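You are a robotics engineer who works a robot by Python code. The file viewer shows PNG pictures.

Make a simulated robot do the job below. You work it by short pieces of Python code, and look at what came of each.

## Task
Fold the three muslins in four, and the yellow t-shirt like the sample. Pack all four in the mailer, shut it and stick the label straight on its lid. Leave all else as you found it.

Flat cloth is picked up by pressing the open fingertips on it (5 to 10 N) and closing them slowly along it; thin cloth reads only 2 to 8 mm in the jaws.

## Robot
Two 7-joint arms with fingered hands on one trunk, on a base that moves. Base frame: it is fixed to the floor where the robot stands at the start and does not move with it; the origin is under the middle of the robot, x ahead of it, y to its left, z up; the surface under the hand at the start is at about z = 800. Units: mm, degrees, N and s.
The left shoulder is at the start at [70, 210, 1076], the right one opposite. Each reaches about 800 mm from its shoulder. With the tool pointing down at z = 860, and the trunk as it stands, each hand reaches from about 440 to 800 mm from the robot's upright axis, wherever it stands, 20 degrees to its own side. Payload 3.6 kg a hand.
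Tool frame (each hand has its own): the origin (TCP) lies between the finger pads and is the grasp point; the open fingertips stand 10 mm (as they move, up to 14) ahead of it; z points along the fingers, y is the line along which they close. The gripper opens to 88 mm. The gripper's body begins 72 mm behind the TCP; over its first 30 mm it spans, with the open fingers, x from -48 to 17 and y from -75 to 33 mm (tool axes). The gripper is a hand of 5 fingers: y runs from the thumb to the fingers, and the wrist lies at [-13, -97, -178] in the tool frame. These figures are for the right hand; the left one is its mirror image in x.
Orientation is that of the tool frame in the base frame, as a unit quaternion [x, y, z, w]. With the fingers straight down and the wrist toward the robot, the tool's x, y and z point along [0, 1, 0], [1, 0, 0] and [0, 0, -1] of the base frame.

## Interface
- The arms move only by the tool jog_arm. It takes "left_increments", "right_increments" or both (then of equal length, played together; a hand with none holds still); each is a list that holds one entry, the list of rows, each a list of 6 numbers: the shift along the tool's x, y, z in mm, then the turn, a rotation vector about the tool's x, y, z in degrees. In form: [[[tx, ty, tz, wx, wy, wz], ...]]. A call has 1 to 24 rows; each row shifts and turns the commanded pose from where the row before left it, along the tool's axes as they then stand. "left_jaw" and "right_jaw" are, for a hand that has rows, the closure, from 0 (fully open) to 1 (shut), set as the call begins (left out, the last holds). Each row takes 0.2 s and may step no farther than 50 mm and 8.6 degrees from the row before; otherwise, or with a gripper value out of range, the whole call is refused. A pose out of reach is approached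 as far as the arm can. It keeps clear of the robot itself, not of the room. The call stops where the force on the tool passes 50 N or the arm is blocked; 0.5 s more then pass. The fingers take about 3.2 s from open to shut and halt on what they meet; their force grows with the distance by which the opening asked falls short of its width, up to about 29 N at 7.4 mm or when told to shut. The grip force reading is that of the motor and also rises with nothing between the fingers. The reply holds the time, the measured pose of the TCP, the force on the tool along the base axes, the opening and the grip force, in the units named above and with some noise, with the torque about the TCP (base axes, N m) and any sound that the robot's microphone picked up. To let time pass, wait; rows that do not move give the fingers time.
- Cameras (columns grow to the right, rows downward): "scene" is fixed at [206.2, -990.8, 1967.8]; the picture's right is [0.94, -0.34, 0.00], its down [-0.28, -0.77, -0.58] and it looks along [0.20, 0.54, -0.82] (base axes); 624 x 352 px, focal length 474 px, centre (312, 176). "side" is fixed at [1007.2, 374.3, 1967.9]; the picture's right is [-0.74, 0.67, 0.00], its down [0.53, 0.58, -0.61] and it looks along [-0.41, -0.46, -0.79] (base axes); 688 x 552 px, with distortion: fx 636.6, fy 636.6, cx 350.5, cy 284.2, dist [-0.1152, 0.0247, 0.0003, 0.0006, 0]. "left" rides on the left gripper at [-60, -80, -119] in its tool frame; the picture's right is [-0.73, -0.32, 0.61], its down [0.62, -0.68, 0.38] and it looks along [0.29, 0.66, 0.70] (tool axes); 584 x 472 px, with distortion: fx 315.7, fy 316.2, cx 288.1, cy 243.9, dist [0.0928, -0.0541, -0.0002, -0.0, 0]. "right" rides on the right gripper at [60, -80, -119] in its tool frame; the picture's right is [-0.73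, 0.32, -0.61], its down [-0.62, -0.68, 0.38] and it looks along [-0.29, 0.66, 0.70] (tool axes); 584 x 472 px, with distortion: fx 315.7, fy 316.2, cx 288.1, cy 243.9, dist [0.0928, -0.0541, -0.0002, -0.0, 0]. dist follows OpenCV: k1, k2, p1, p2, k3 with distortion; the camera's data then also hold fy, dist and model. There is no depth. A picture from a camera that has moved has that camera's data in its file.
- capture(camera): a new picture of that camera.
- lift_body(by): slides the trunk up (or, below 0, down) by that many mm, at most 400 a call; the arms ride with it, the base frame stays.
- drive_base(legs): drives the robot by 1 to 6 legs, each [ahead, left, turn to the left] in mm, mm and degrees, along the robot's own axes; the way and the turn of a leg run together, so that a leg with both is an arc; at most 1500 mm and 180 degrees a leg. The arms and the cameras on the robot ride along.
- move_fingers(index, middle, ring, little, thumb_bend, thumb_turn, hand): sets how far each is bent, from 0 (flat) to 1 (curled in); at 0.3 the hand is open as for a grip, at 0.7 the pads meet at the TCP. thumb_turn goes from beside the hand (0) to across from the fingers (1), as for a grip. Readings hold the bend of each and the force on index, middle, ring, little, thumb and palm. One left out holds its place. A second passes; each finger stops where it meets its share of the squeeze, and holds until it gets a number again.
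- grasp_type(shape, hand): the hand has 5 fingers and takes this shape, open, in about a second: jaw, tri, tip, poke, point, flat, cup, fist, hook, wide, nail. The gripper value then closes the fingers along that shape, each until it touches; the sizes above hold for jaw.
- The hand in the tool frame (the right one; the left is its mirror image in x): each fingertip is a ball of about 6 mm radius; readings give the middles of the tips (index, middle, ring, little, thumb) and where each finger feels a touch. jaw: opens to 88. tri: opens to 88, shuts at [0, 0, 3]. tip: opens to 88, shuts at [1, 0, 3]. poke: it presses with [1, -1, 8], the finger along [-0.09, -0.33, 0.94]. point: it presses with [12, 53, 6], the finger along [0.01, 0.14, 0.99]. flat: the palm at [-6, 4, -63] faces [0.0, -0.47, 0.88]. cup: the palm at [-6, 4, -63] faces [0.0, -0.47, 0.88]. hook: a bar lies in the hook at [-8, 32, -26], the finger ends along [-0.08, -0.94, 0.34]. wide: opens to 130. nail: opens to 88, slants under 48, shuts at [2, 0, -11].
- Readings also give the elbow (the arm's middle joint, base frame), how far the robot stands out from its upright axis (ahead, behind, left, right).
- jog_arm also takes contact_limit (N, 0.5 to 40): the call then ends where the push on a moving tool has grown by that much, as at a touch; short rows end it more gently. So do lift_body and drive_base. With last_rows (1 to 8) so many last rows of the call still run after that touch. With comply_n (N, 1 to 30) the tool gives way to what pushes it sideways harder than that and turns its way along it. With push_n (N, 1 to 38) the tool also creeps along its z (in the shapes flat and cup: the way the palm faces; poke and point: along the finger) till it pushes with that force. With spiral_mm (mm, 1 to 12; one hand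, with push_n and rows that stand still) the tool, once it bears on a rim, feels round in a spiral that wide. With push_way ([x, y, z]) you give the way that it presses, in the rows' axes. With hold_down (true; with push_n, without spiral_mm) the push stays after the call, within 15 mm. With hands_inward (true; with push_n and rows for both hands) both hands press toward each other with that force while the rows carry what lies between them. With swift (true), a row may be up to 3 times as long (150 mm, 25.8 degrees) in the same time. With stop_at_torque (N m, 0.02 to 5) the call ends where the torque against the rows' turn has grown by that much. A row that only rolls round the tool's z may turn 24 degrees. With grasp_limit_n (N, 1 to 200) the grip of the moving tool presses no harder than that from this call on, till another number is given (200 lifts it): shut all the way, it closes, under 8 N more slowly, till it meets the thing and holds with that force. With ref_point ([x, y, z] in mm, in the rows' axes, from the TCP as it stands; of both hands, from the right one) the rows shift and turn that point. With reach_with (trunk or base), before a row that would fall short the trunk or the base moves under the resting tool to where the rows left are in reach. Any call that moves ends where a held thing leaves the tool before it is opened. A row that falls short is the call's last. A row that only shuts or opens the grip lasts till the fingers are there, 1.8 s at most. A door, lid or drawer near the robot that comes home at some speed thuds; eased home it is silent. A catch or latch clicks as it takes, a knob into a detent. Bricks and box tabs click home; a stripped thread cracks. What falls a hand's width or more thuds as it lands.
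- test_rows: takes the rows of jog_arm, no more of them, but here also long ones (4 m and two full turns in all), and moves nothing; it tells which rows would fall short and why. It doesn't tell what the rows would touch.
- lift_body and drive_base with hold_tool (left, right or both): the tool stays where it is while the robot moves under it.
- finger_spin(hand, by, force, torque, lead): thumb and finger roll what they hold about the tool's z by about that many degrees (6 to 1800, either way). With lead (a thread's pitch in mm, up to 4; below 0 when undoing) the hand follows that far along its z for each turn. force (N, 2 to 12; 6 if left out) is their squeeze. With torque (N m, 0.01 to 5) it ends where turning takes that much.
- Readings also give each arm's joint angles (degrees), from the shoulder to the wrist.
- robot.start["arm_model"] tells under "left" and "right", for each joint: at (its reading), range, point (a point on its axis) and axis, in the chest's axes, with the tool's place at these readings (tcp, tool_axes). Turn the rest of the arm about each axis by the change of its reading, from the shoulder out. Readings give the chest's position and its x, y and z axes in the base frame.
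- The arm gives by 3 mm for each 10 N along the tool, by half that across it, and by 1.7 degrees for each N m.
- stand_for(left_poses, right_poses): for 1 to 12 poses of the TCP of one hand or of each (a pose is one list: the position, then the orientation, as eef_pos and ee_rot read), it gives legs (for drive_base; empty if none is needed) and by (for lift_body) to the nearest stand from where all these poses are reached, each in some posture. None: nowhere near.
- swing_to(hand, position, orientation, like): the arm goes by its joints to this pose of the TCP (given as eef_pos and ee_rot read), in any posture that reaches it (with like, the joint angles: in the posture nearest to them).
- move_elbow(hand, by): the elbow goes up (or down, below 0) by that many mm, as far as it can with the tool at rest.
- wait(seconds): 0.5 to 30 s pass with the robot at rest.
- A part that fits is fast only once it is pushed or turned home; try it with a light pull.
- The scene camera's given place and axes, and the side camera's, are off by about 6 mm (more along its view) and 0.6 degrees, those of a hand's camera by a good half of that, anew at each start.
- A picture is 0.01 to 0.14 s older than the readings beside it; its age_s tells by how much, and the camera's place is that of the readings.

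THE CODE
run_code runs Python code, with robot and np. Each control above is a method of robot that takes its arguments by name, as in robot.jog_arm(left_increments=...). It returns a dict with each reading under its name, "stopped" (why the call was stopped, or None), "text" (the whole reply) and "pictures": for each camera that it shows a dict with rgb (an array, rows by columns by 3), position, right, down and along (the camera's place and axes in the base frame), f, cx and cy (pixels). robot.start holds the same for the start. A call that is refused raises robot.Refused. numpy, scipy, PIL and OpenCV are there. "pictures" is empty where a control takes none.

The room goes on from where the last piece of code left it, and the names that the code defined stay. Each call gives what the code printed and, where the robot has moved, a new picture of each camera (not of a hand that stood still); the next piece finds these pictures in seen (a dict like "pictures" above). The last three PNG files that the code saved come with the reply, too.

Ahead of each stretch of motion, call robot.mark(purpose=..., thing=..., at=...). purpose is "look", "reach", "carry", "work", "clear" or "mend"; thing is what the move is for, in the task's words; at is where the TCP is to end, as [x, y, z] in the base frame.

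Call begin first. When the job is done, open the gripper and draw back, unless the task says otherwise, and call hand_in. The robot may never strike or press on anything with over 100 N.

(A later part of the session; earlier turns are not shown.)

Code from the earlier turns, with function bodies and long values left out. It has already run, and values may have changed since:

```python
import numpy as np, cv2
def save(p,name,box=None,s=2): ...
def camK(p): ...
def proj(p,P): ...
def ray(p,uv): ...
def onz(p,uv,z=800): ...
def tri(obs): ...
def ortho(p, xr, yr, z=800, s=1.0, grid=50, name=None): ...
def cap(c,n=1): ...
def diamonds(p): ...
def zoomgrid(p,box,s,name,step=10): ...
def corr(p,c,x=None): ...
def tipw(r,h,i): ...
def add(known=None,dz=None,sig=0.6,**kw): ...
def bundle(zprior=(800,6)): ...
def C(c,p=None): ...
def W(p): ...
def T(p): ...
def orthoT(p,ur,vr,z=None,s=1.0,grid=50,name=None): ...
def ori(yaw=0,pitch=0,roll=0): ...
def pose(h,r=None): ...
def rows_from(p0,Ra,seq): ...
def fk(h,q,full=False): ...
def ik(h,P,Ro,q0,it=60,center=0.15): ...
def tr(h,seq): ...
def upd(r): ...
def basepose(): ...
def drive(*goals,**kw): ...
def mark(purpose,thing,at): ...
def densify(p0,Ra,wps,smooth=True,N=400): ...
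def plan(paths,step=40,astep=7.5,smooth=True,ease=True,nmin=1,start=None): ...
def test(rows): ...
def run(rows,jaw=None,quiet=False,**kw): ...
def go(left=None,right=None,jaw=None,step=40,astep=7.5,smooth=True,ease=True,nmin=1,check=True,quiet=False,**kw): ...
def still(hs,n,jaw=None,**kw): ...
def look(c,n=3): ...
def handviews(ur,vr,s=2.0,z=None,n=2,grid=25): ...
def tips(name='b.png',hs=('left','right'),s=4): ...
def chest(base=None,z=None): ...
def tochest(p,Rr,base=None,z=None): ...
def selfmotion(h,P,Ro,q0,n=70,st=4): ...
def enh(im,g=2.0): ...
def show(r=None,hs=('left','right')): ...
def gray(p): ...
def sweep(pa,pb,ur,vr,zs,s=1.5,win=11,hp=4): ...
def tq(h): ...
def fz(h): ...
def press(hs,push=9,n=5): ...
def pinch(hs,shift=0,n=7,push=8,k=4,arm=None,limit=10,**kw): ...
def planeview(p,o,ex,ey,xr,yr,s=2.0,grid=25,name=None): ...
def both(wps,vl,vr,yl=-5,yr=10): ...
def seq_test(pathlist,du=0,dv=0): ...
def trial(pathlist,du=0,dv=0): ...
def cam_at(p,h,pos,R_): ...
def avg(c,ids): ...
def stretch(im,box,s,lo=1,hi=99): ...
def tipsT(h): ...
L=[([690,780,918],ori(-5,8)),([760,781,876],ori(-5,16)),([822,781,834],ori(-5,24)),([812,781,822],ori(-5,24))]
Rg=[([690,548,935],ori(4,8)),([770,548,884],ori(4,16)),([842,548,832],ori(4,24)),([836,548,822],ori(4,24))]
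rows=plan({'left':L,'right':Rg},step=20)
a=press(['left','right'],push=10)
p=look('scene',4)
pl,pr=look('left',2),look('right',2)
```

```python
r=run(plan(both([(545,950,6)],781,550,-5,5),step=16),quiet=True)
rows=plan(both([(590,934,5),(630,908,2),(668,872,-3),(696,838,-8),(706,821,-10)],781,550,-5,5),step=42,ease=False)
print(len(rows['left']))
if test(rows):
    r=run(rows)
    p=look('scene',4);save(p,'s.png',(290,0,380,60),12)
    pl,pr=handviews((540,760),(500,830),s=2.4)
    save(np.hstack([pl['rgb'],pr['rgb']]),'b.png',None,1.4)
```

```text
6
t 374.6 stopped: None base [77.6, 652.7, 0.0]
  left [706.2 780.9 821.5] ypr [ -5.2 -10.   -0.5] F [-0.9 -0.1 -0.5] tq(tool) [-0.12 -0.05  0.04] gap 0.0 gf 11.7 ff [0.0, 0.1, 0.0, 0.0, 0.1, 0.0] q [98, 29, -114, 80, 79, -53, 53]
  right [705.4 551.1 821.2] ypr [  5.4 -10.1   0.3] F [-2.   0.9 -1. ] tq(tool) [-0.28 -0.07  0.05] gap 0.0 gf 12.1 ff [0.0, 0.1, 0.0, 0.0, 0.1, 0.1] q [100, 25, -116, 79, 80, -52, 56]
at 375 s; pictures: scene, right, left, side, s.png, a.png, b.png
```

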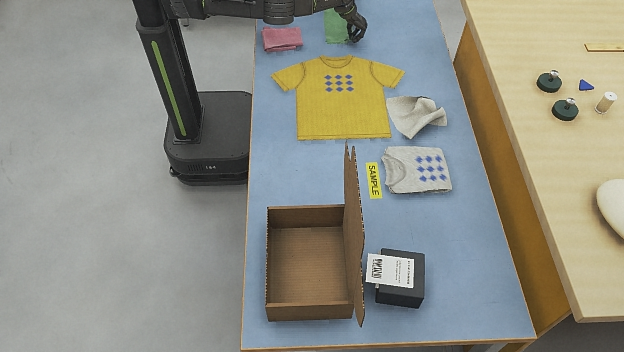

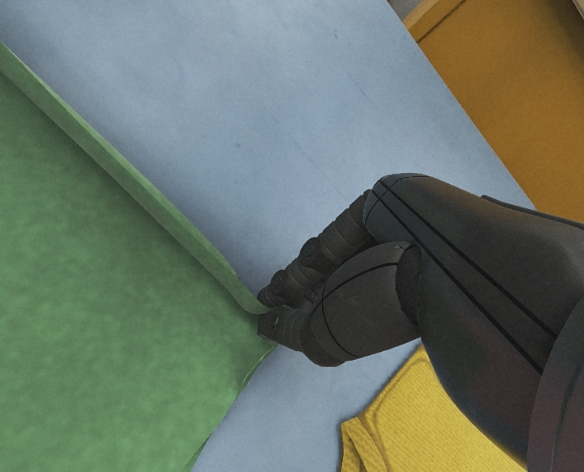

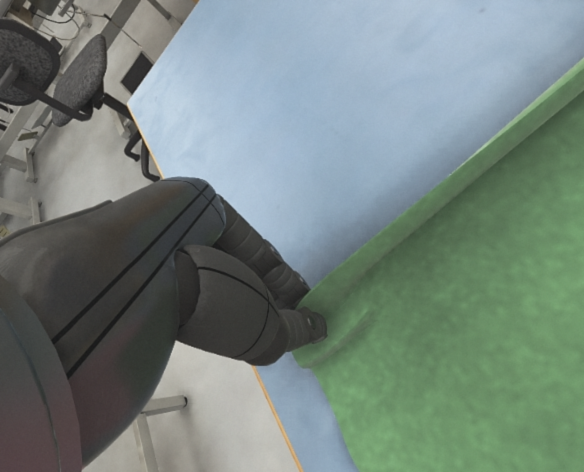

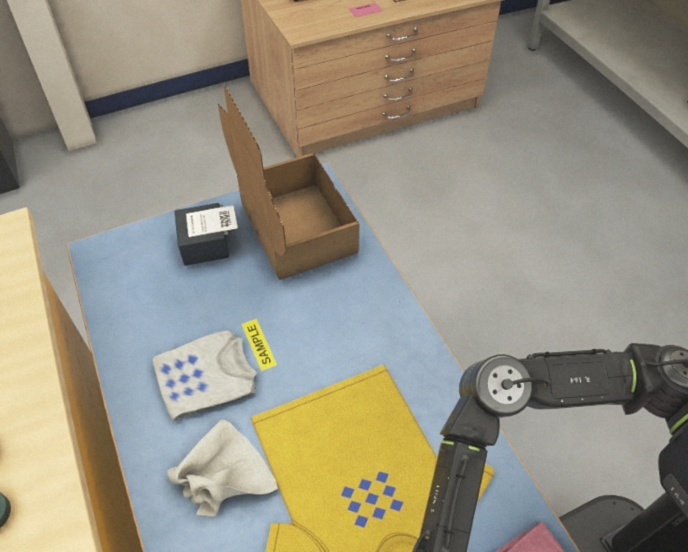

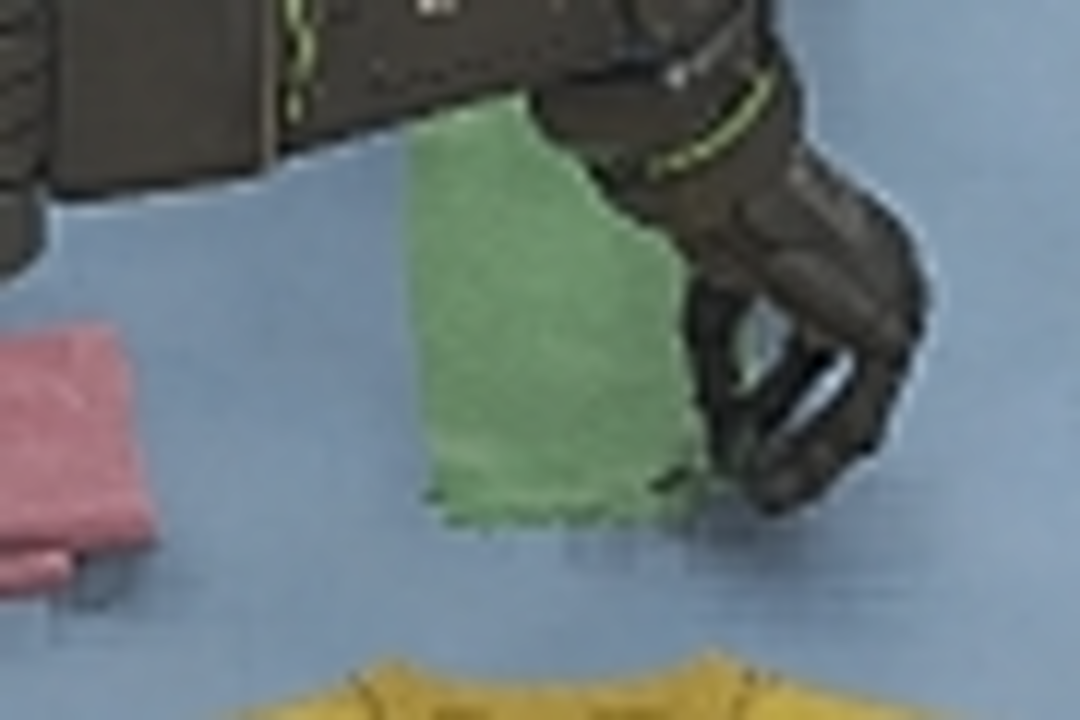

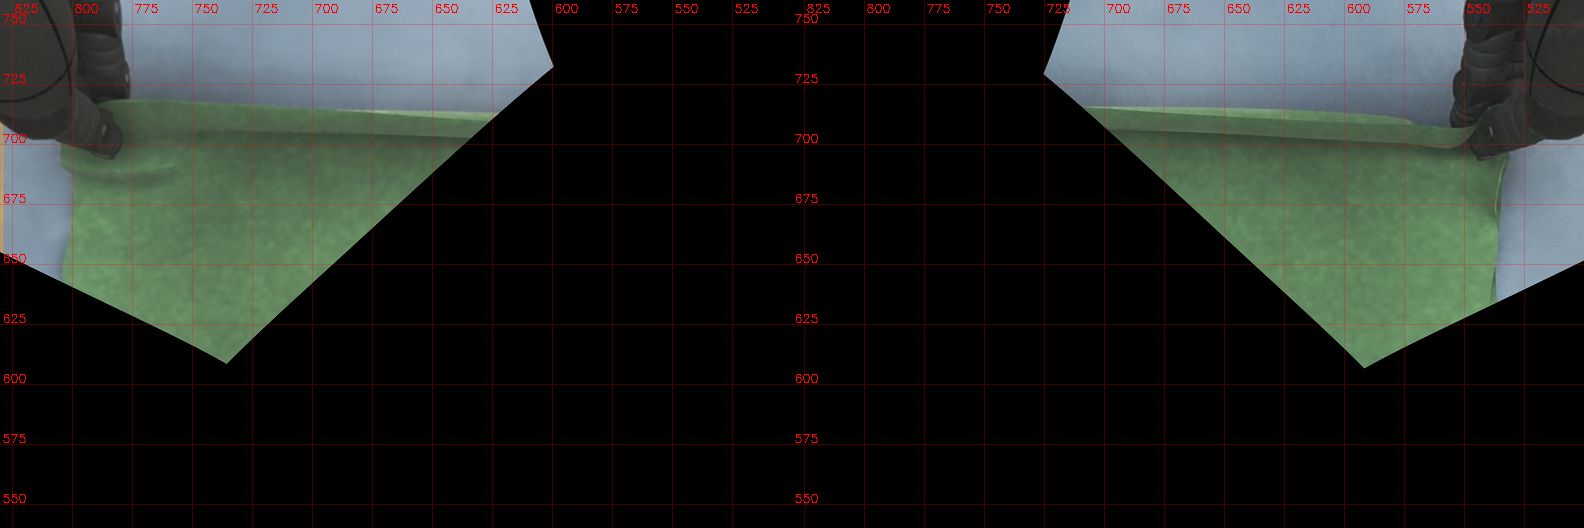

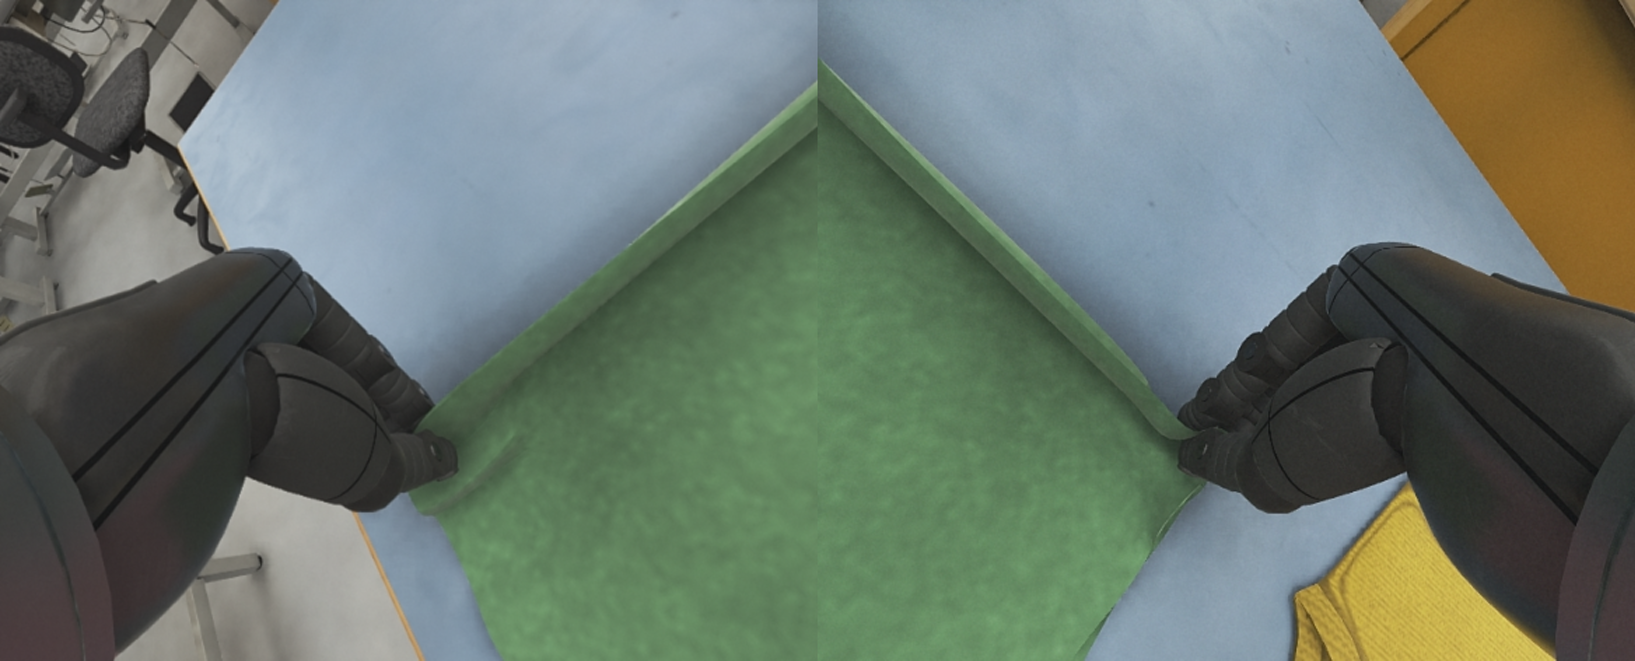

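```python
mark('clear','green muslin',[715,781,860])
r=run(plan(both([(712,820,-10),(724,820,-10)],781,551,-5,5),nmin=5,ease=False),jaw=0.66,quiet=True)
r=run(plan(both([(722,845,-6),(690,880,0)],778,556,-12,12),step=22))
p=look('scene',4);save(p,'s.png',(290,0,380,60),12)
pl,pr=handviews((560,760),(500,830),s=2.4)
save(np.hstack([pl['rgb'],pr['rgb']]),'b.png',None,1.4)
```

```text
t 377.6 stopped: None base [77.6, 652.7, 0.0]
  left [690.1 777.7 880.4] ypr [-11.6   0.1   0.4] F [-0.6  0.  -0.1] tq(tool) [-0.05  0.03  0.01] gap 30.8 gf 0.0 ff [0.2, 0.0, 0.1, 0.1, 0.0, 0.1] q [105, 36, -114, 95, 69, -51, 59]
  right [690.  556.1 880. ] ypr [12.1 -0.2 -0. ] F [-1.2  0.9 -0.9] tq(tool) [-0.16 -0.14  0.09] gap 29.7 gf 0.1 ff [0.0, 0.0, 0.1, 0.0, 0.0, 0.0] q [107, 32, -115, 94, 70, -50, 62]
at 378 s; pictures: scene, right, left, side, s.png, a.png, b.png
```

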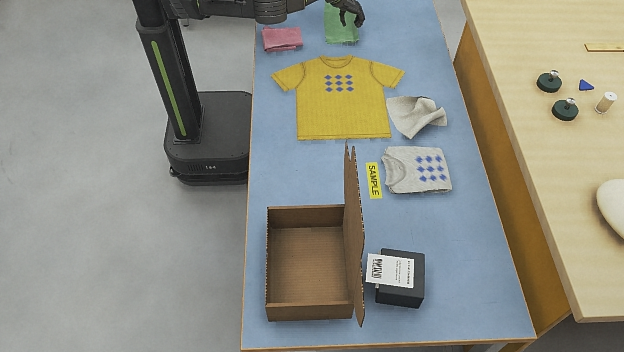

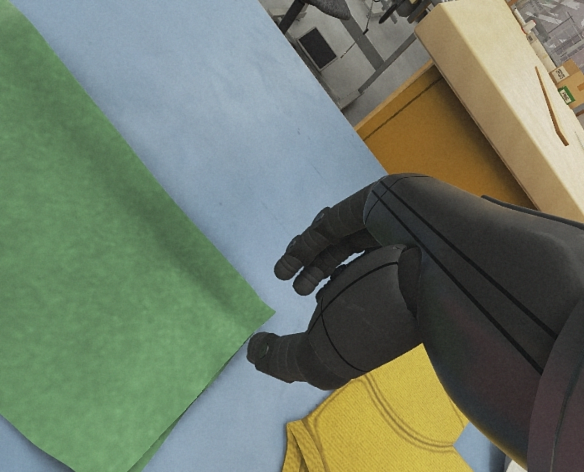

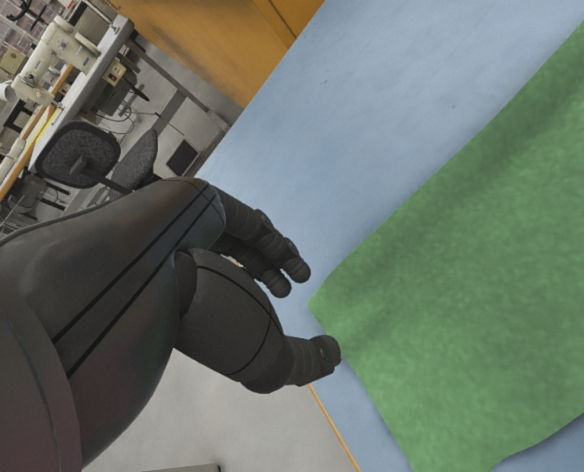

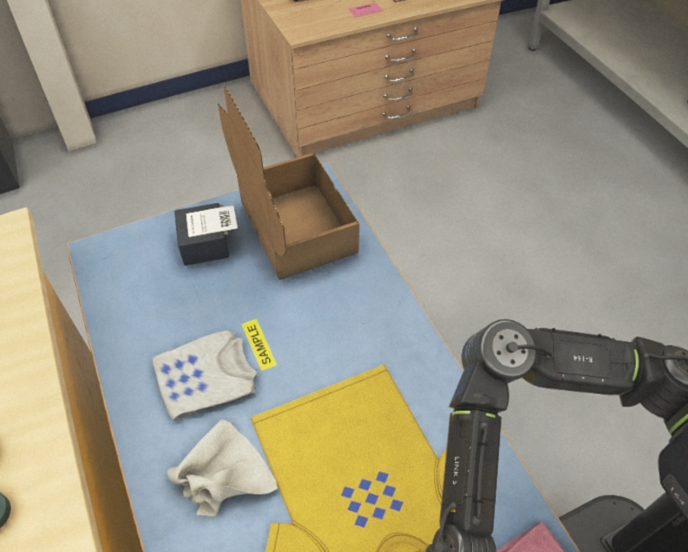

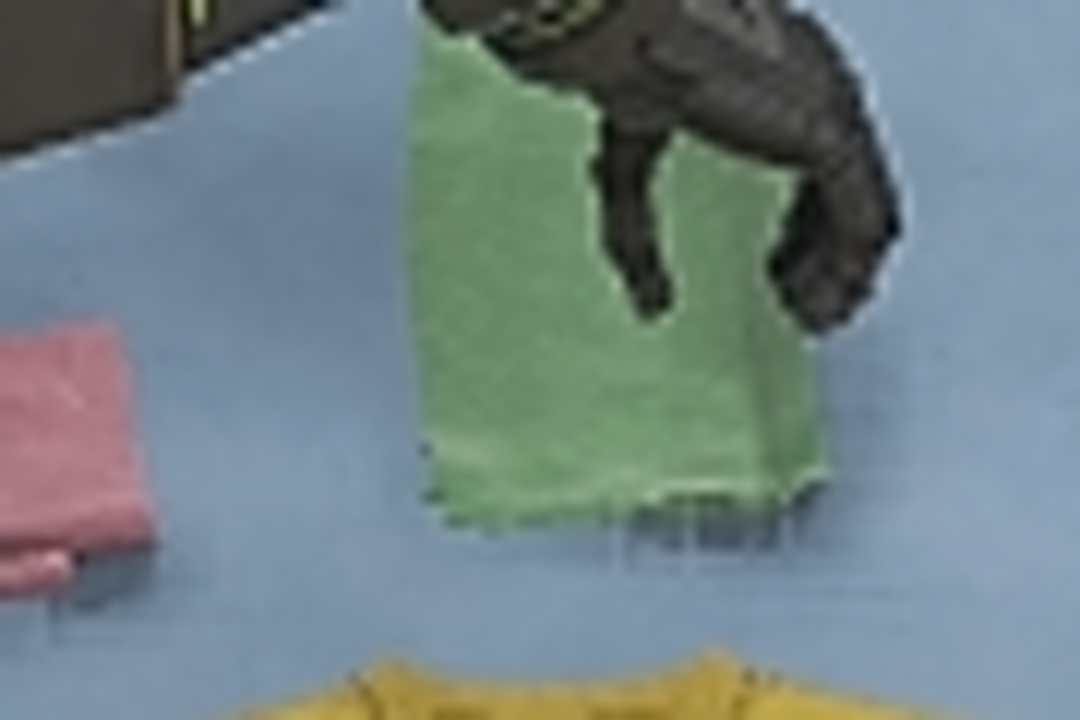

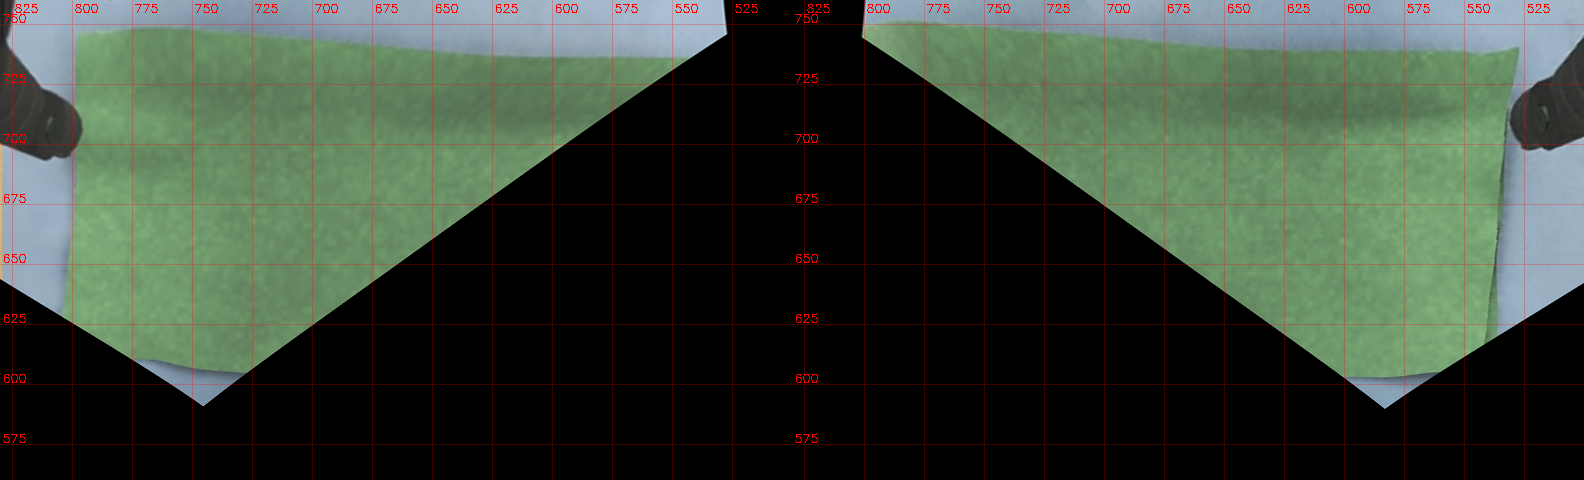

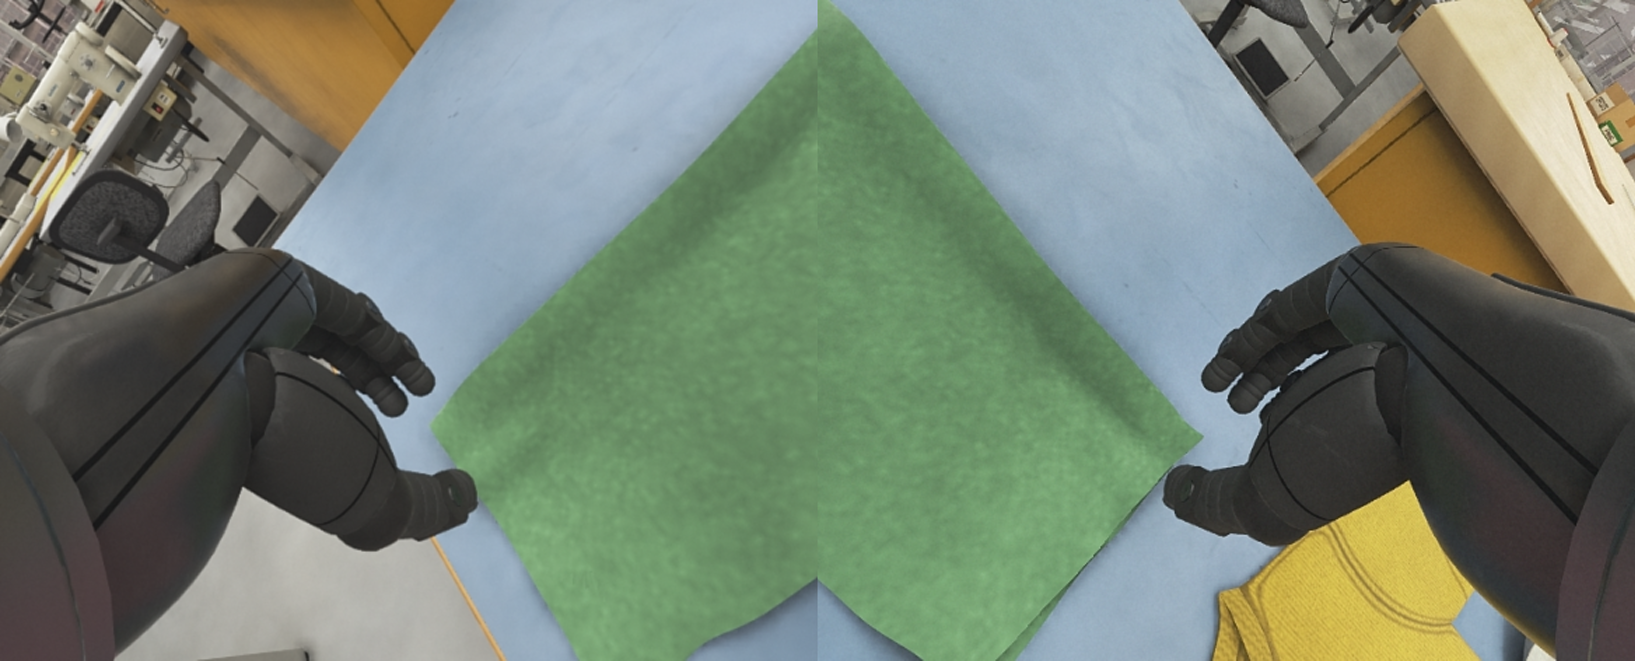

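```python
P1={'left':[([712,720,872],ori(-55)),([712,670,840],ori(-90)),([712,670,812],ori(-90))],'right':[([640,600,872],ori(55)),([622,670,840],ori(90)),([622,670,812],ori(90))]}
P2={'left':[([700,700,945],ori(-90)),([665,862,945],ori(-90)),([665,850,850],ori(-90)),([665,815,828],ori(-90)),([665,668,822],ori(-90,-10))],'right':[([610,700,945],ori(90)),([575,862,945],ori(90)),([575,850,850],ori(90)),([575,815,828],ori(90)),([575,668,822],ori(90,10))]}
trial([P1,P2],0)
trial([P1,P2],0,40)
```

```text
every row is in reach
left fingertips at the last pose, as now bent (base frame): [[825.0, 418.0, 816.0], [838.0, 413.0, 815.0], [851.0, 408.0, 818.0], [863.0, 401.0, 828.0], [842.0, 456.0, 824.0]]
right fingertips at the last pose, as now bent (base frame): [[752.0, 485.0, 821.0], [765.0, 480.0, 822.0], [778.0, 476.0, 825.0], [791.0, 472.0, 836.0], [744.0, 443.0, 816.0]]
every row is in reach
left fingertips at the last pose, as now bent (base frame): [[813.0, 380.0, 816.0], [826.0, 375.0, 814.0], [839.0, 370.0, 818.0], [850.0, 363.0, 828.0], [830.0, 418.0, 824.0]]
right fingertips at the last pose, as now bent (base frame): [[740.0, 447.0, 821.0], [753.0, 442.0, 822.0], [766.0, 438.0, 825.0], [779.0, 434.0, 836.0], [732.0, 405.0, 816.0]]
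at 378 s; pictures: scene, side
```

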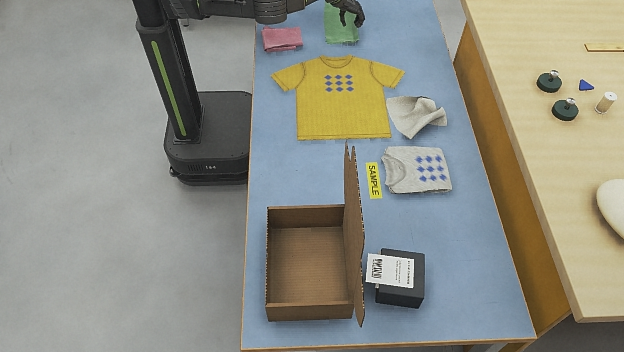

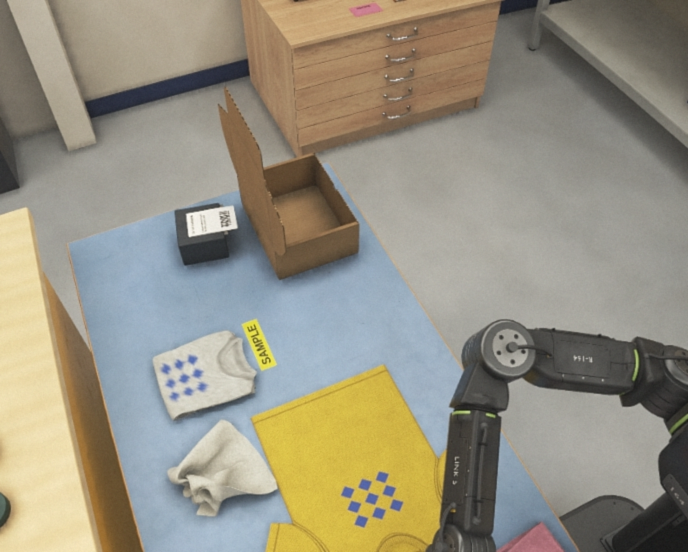

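```python
mark('reach','green muslin midline',[712,668,812])
rows=plan({'left':[([712,722,874],ori(-55)),([712,668,842],ori(-92)),([712,668,818],ori(-92))],'right':[([642,606,874],ori(55)),([622,673,842],ori(88)),([622,673,818],ori(88))]},step=34,astep=8)
if test(rows):
    r=run(rows,jaw=0.47)
    a=press(['left','right'],push=10)
    pl,pr=handviews((560,760),(500,830),s=2.4)
    tips('t.png')
```

```text
t 381.5 stopped: None base [77.6, 652.7, 0.0]
  left [712.  667.3 818.4] ypr [-92.1  -0.    0.1] F [-0.4  0.3  0.5] tq(tool) [ 0.    0.04 -0.01] gap 45.8 gf 0.1 ff [0.0, 0.0, 0.0, 0.0, 0.1, 0.1] q [81, 8, -86, 36, 118, -70, -72]
  right [622.4 672.5 817.9] ypr [88.   0.2  0. ] F [-0.8  1.   0.2] tq(tool) [ 0.15 -0.09  0.02] gap 45.5 gf 0.0 ff [0.0, 0.0, 0.0, 0.0, 0.0, 0.0] q [86, 22, -98, 78, 113, -50, -43]
t 383.1 stopped: None base [77.6, 652.7, 0.0]
  left [711.  666.9 810.4] ypr [-92.    0.2   0.3] F [ 0.1  0.3 10.4] tq(tool) [ 0.08  0.09 -0.07] gap 46.5 gf 0.0 ff [0.0, 0.0, 0.0, 0.1, 0.0, 0.1] q [80, 7, -86, 34, 118, -70, -73]
  right [622.4 672.6 811.2] ypr [88.   0.4 -0.3] F [ 0.   0.3 11.7] tq(tool) [ 0.21 -0.13  0.05] gap 46.5 gf 0.0 ff [0.0, 0.0, 0.0, 0.0, 0.0, 0.0] q [85, 22, -98, 77, 112, -49, -44]
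left push 9.9 arm toward fingers -8.1 half span 29.2
right push 11.5 arm toward fingers -5.2 half span 29.2
at 383 s; pictures: scene, right, left, side, a.png, t.png
```

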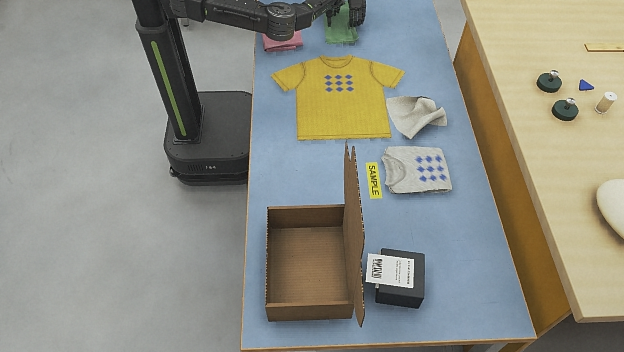

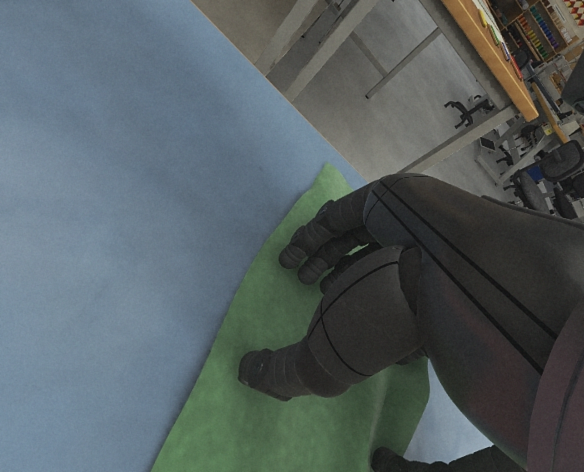

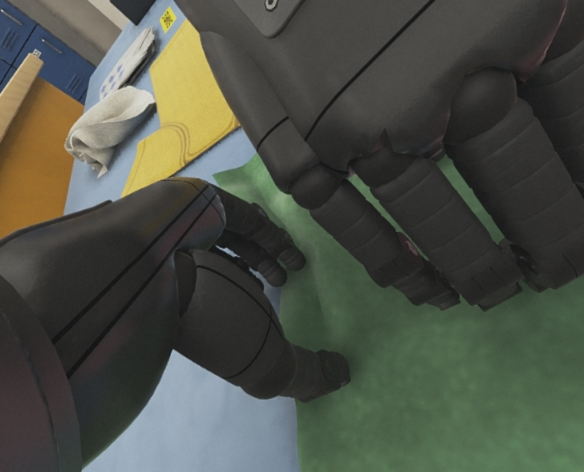

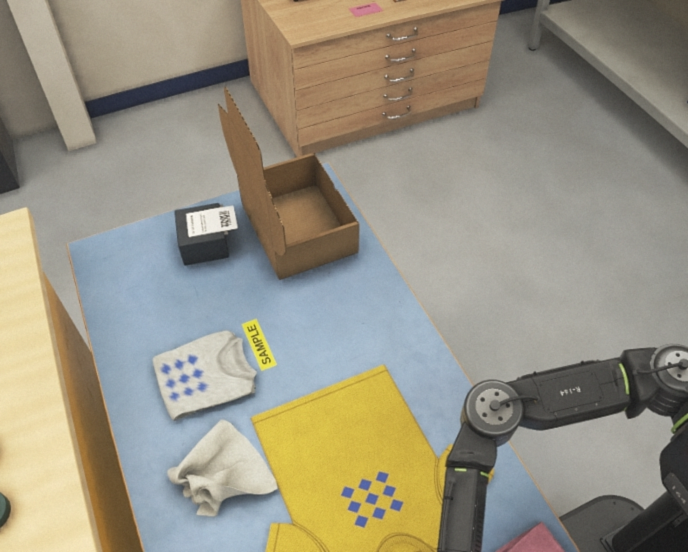

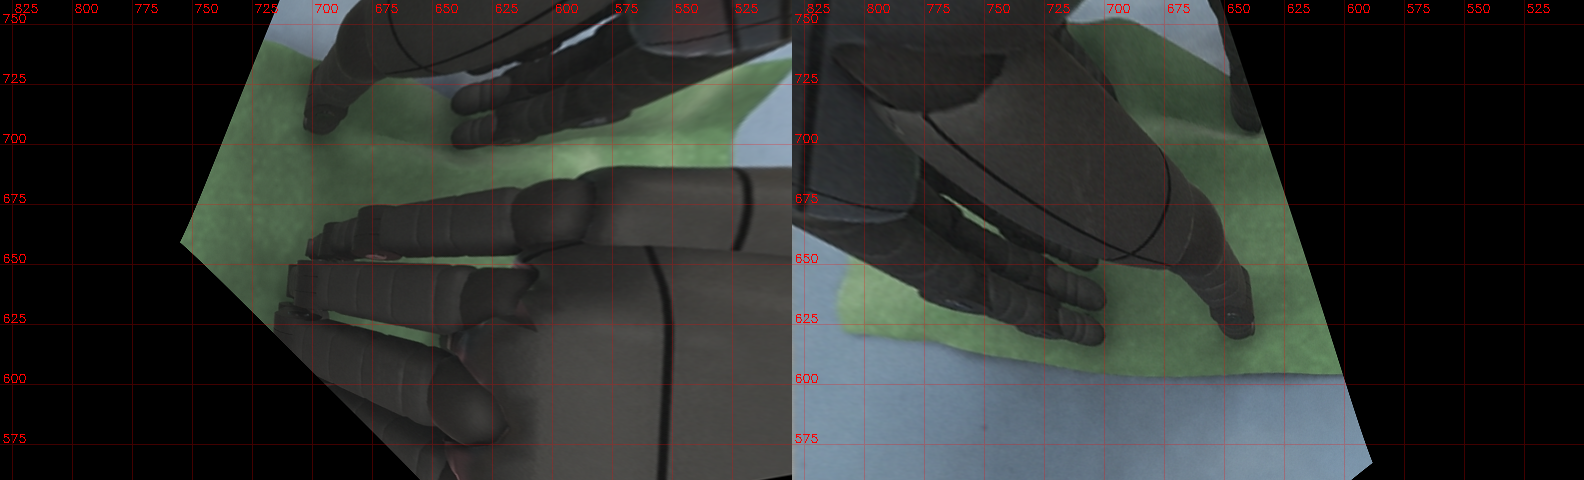

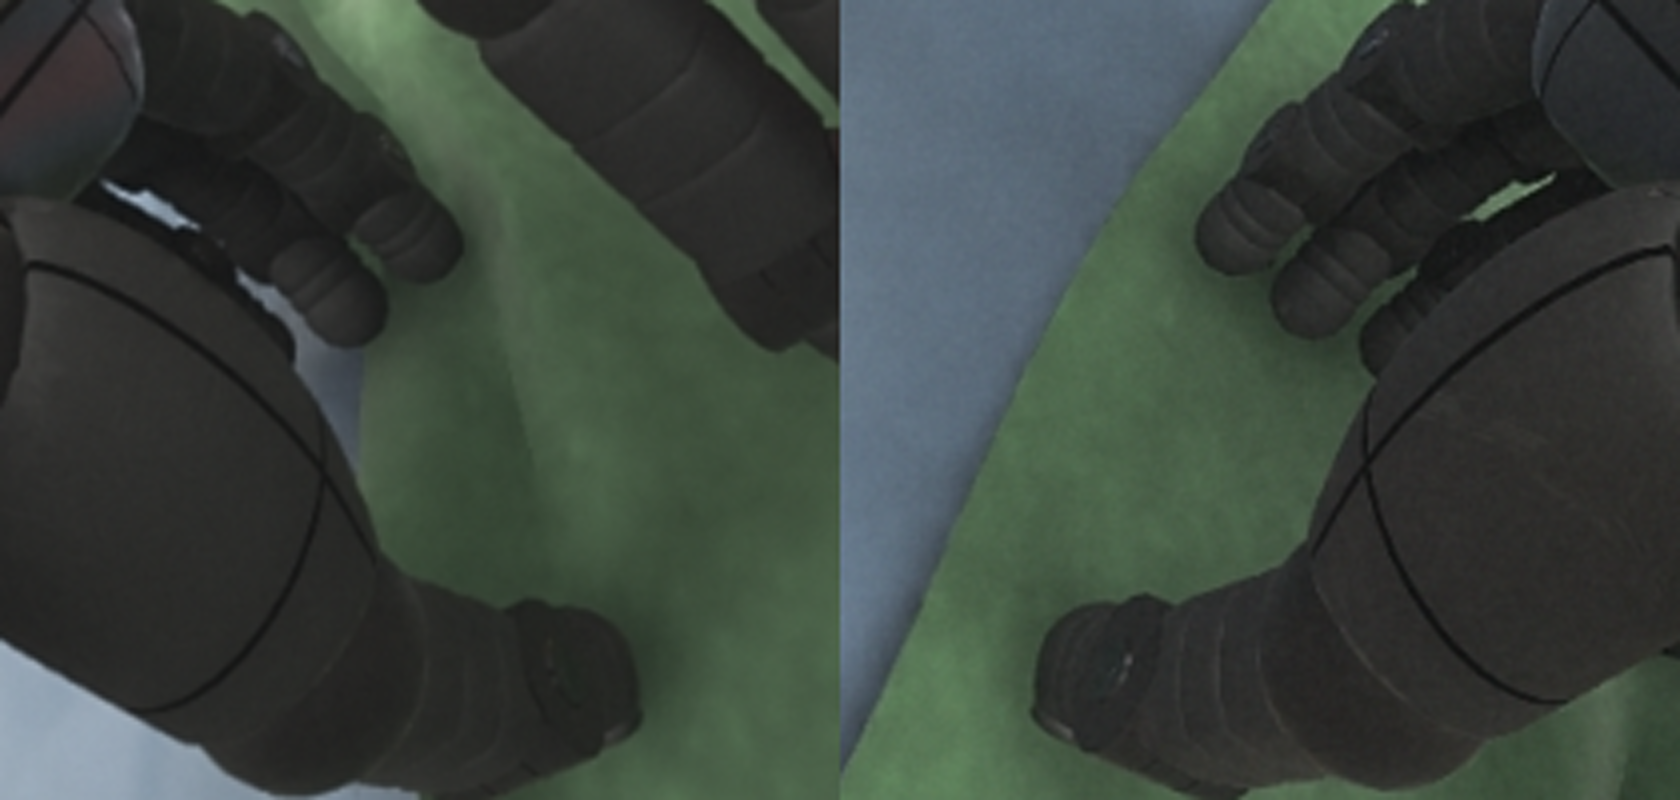

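```python
r=pinch(['left','right'],shift=0,push=10,n=11,limit=13,arm=a)
tips('t.png')
mark('work','green muslin second fold',[700,690,900])
r=go(left=[([711,667,826],ori(-92)),([704,680,880],ori(-91))],right=[([622,672,826],ori(88)),([615,683,880],ori(89))],step=16)
p=look('scene',4);save(p,'s.png',(290,0,380,60),12)
pl,pr=look('left',2),look('right',2)
save(np.hstack([pl['rgb'],pr['rgb']]),'b.png',None,1.4)
```

```text
t 385.9 stopped: None base [77.6, 652.8, 0.0]
  left [710.9 666.4 811.1] ypr [-92.2   0.1   0.2] F [-2.6 -0.2  9.2] tq(tool) [-0.04  0.11 -0.  ] gap 0.0 gf 12.7 ff [0.2, 0.1, 0.1, 0.0, 0.0, 0.1] q [80, 7, -86, 34, 118, -70, -73]
  right [623.2 672.5 811.3] ypr [88.   0.1 -0.3] F [ 1.4 -0.5  9.5] tq(tool) [ 0.24 -0.25  0.07] gap 0.0 gf 12.9 ff [0.0, 0.0, 0.0, 0.0, 0.0, 0.1] q [85, 22, -98, 77, 112, -50, -44]
t 387.9 stopped: None base [77.6, 652.7, 0.0]
  left [704.3 680.9 876.1] ypr [-90.7  -0.   -0.5] F [-2.7 -0.5 -0.3] tq(tool) [0.04 0.03 0.01] gap 0.0 gf 13.1 ff [0.1, 0.0, 0.1, 0.1, 0.0, 0.1] q [86, 14, -84, 47, 116, -72, -63]
  right [614.7 683.2 875. ] ypr [88.6  0.1  0. ] F [ 1.3  0.8 -0.4] tq(tool) [ 0.03 -0.15  0.04] gap 0.0 gf 12.9 ff [0.0, 0.0, 0.1, 0.1, 0.1, 0.0] q [91, 22, -94, 81, 113, -55, -38]
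at 388 s; pictures: scene, right, left, side, t.png, s.png, b.png
```

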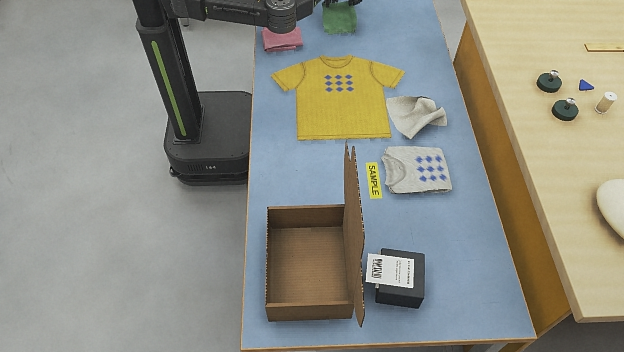

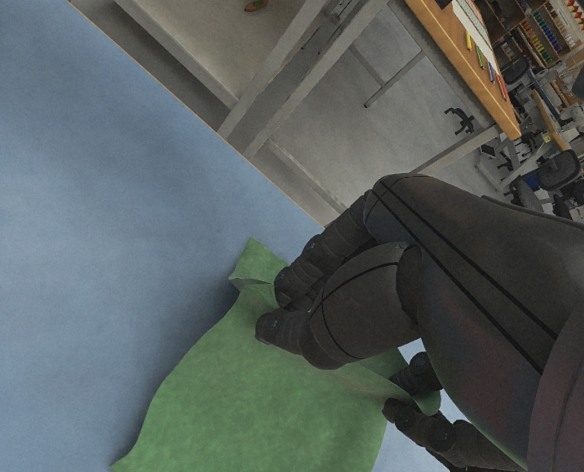

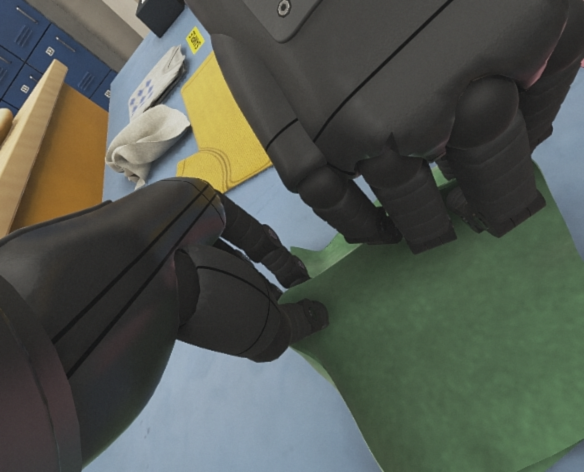

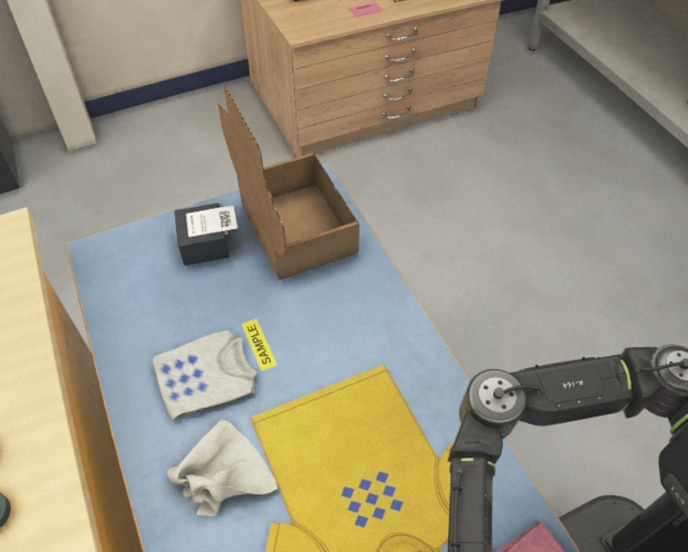

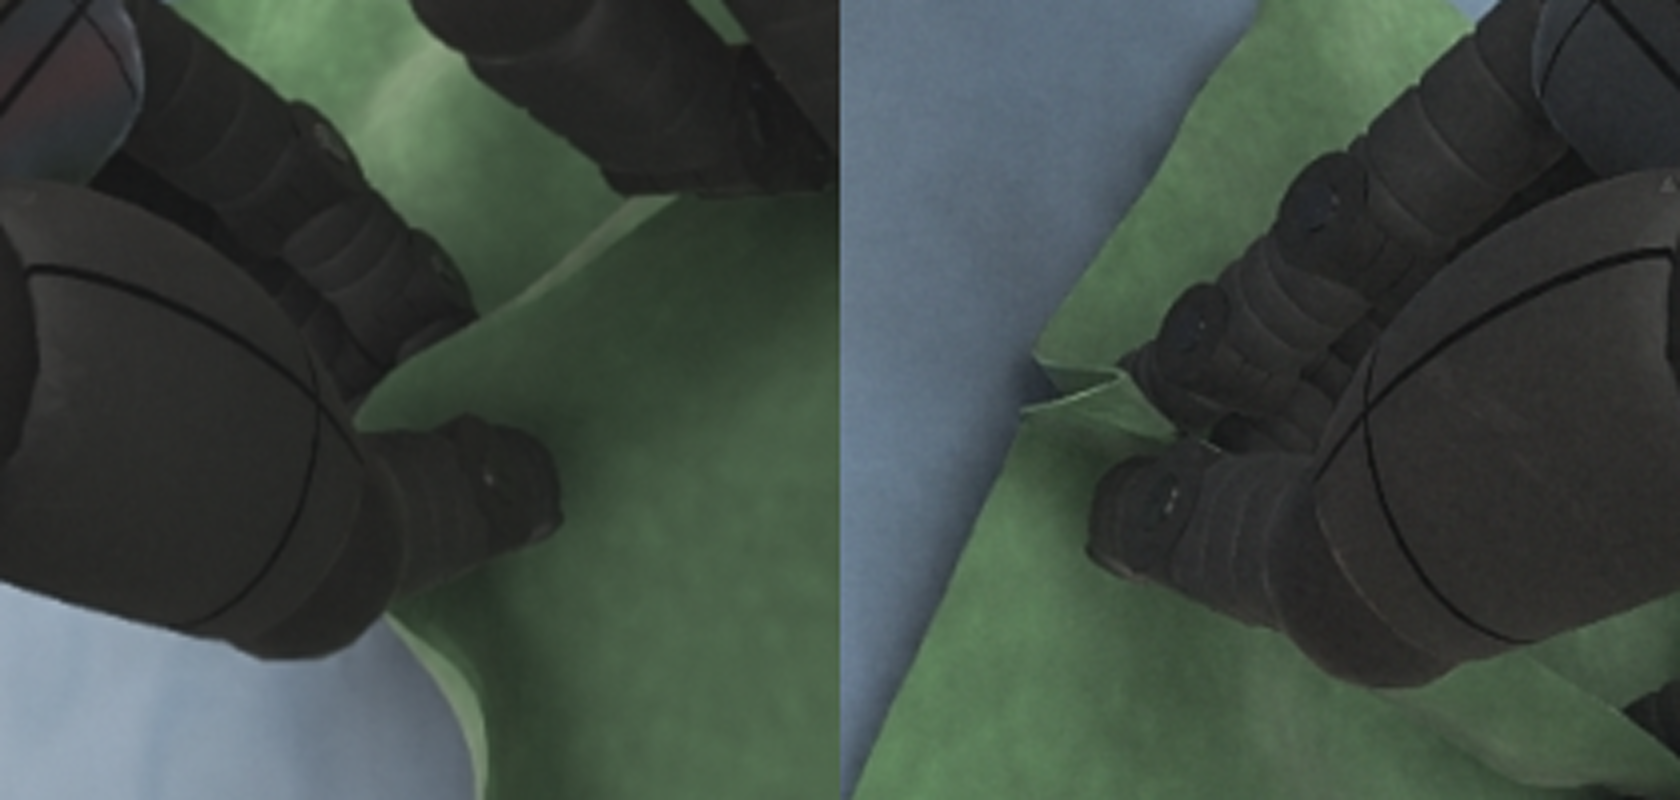

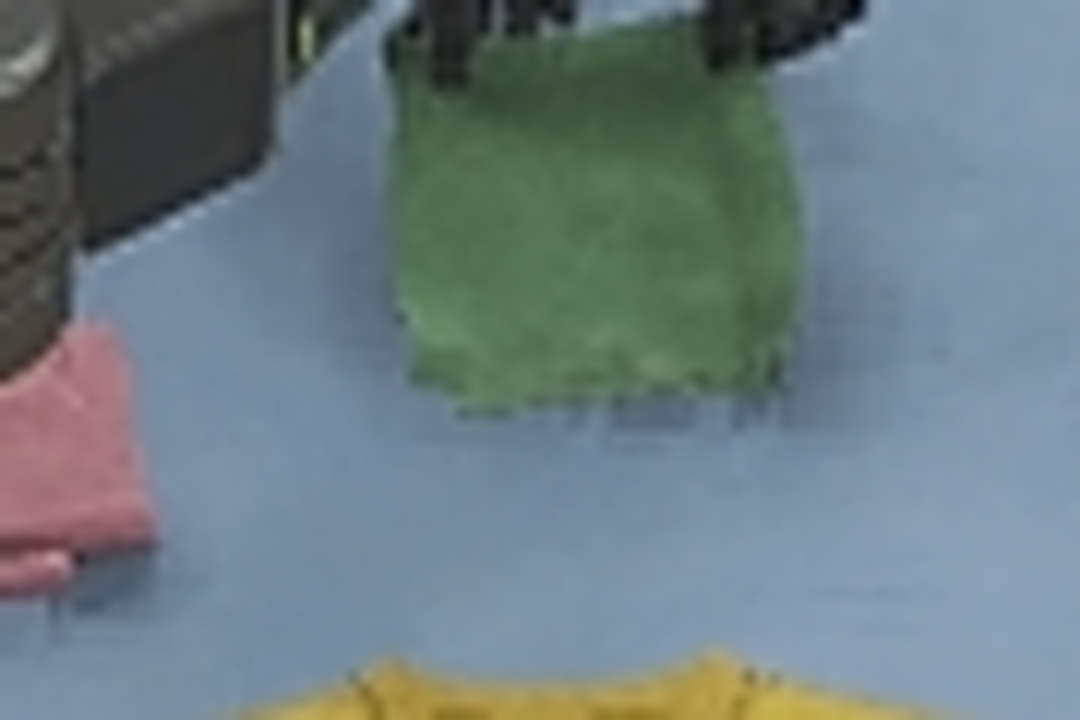

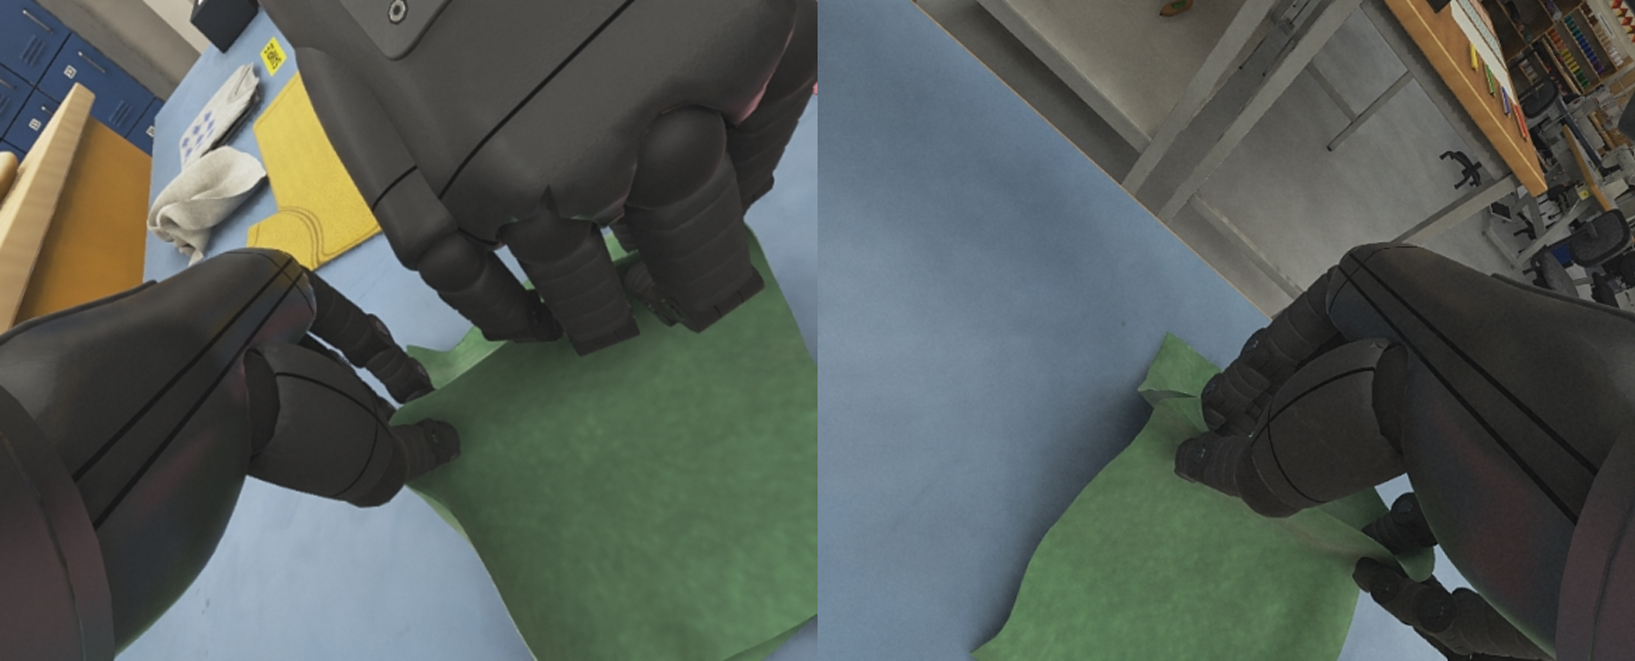

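```python
def stag(wps,du=89.5,yaw=0):
    return {'left':[([u+du,v,z],ori(-90+yaw,-pt)) for u,v,z,pt in wps],'right':[([u,v,z],ori(90+yaw,pt)) for u,v,z,pt in wps]}
rows=plan(stag([(600,725,940,0),(580,810,955,0),(566,862,935,0),(566,866,880,0)]),step=24)
if test(rows):
    mark('work','green muslin second fold',[655,866,880])
    r=run(rows)
    pl,pr=look('left',2),look('right',2)
    save(np.hstack([pl['rgb'],pr['rgb']]),'b.png',None,1.4)
```

```text
t 391.2 stopped: None base [77.6, 652.7, 0.0]
  left [655.  866.9 880.1] ypr [-90.3  -0.    0. ] F [-3.4 -0.6  0.1] tq(tool) [0.08 0.02 0.  ] gap 0.0 gf 12.8 ff [0.0, 0.0, 0.0, 0.1, 0.0, 0.1] q [93, 45, -97, 70, 129, -72, -72]
  right [565.  867.3 879.9] ypr [90.4 -0.1  0.2] F [1.7 1.1 0.3] tq(tool) [ 0.11 -0.17  0.03] gap 0.0 gf 12.7 ff [0.0, 0.0, 0.0, 0.1, 0.0, 0.0] q [92, -6, -96, 65, 110, -51, -25]
at 392 s; pictures: scene, right, left, side, b.png
```

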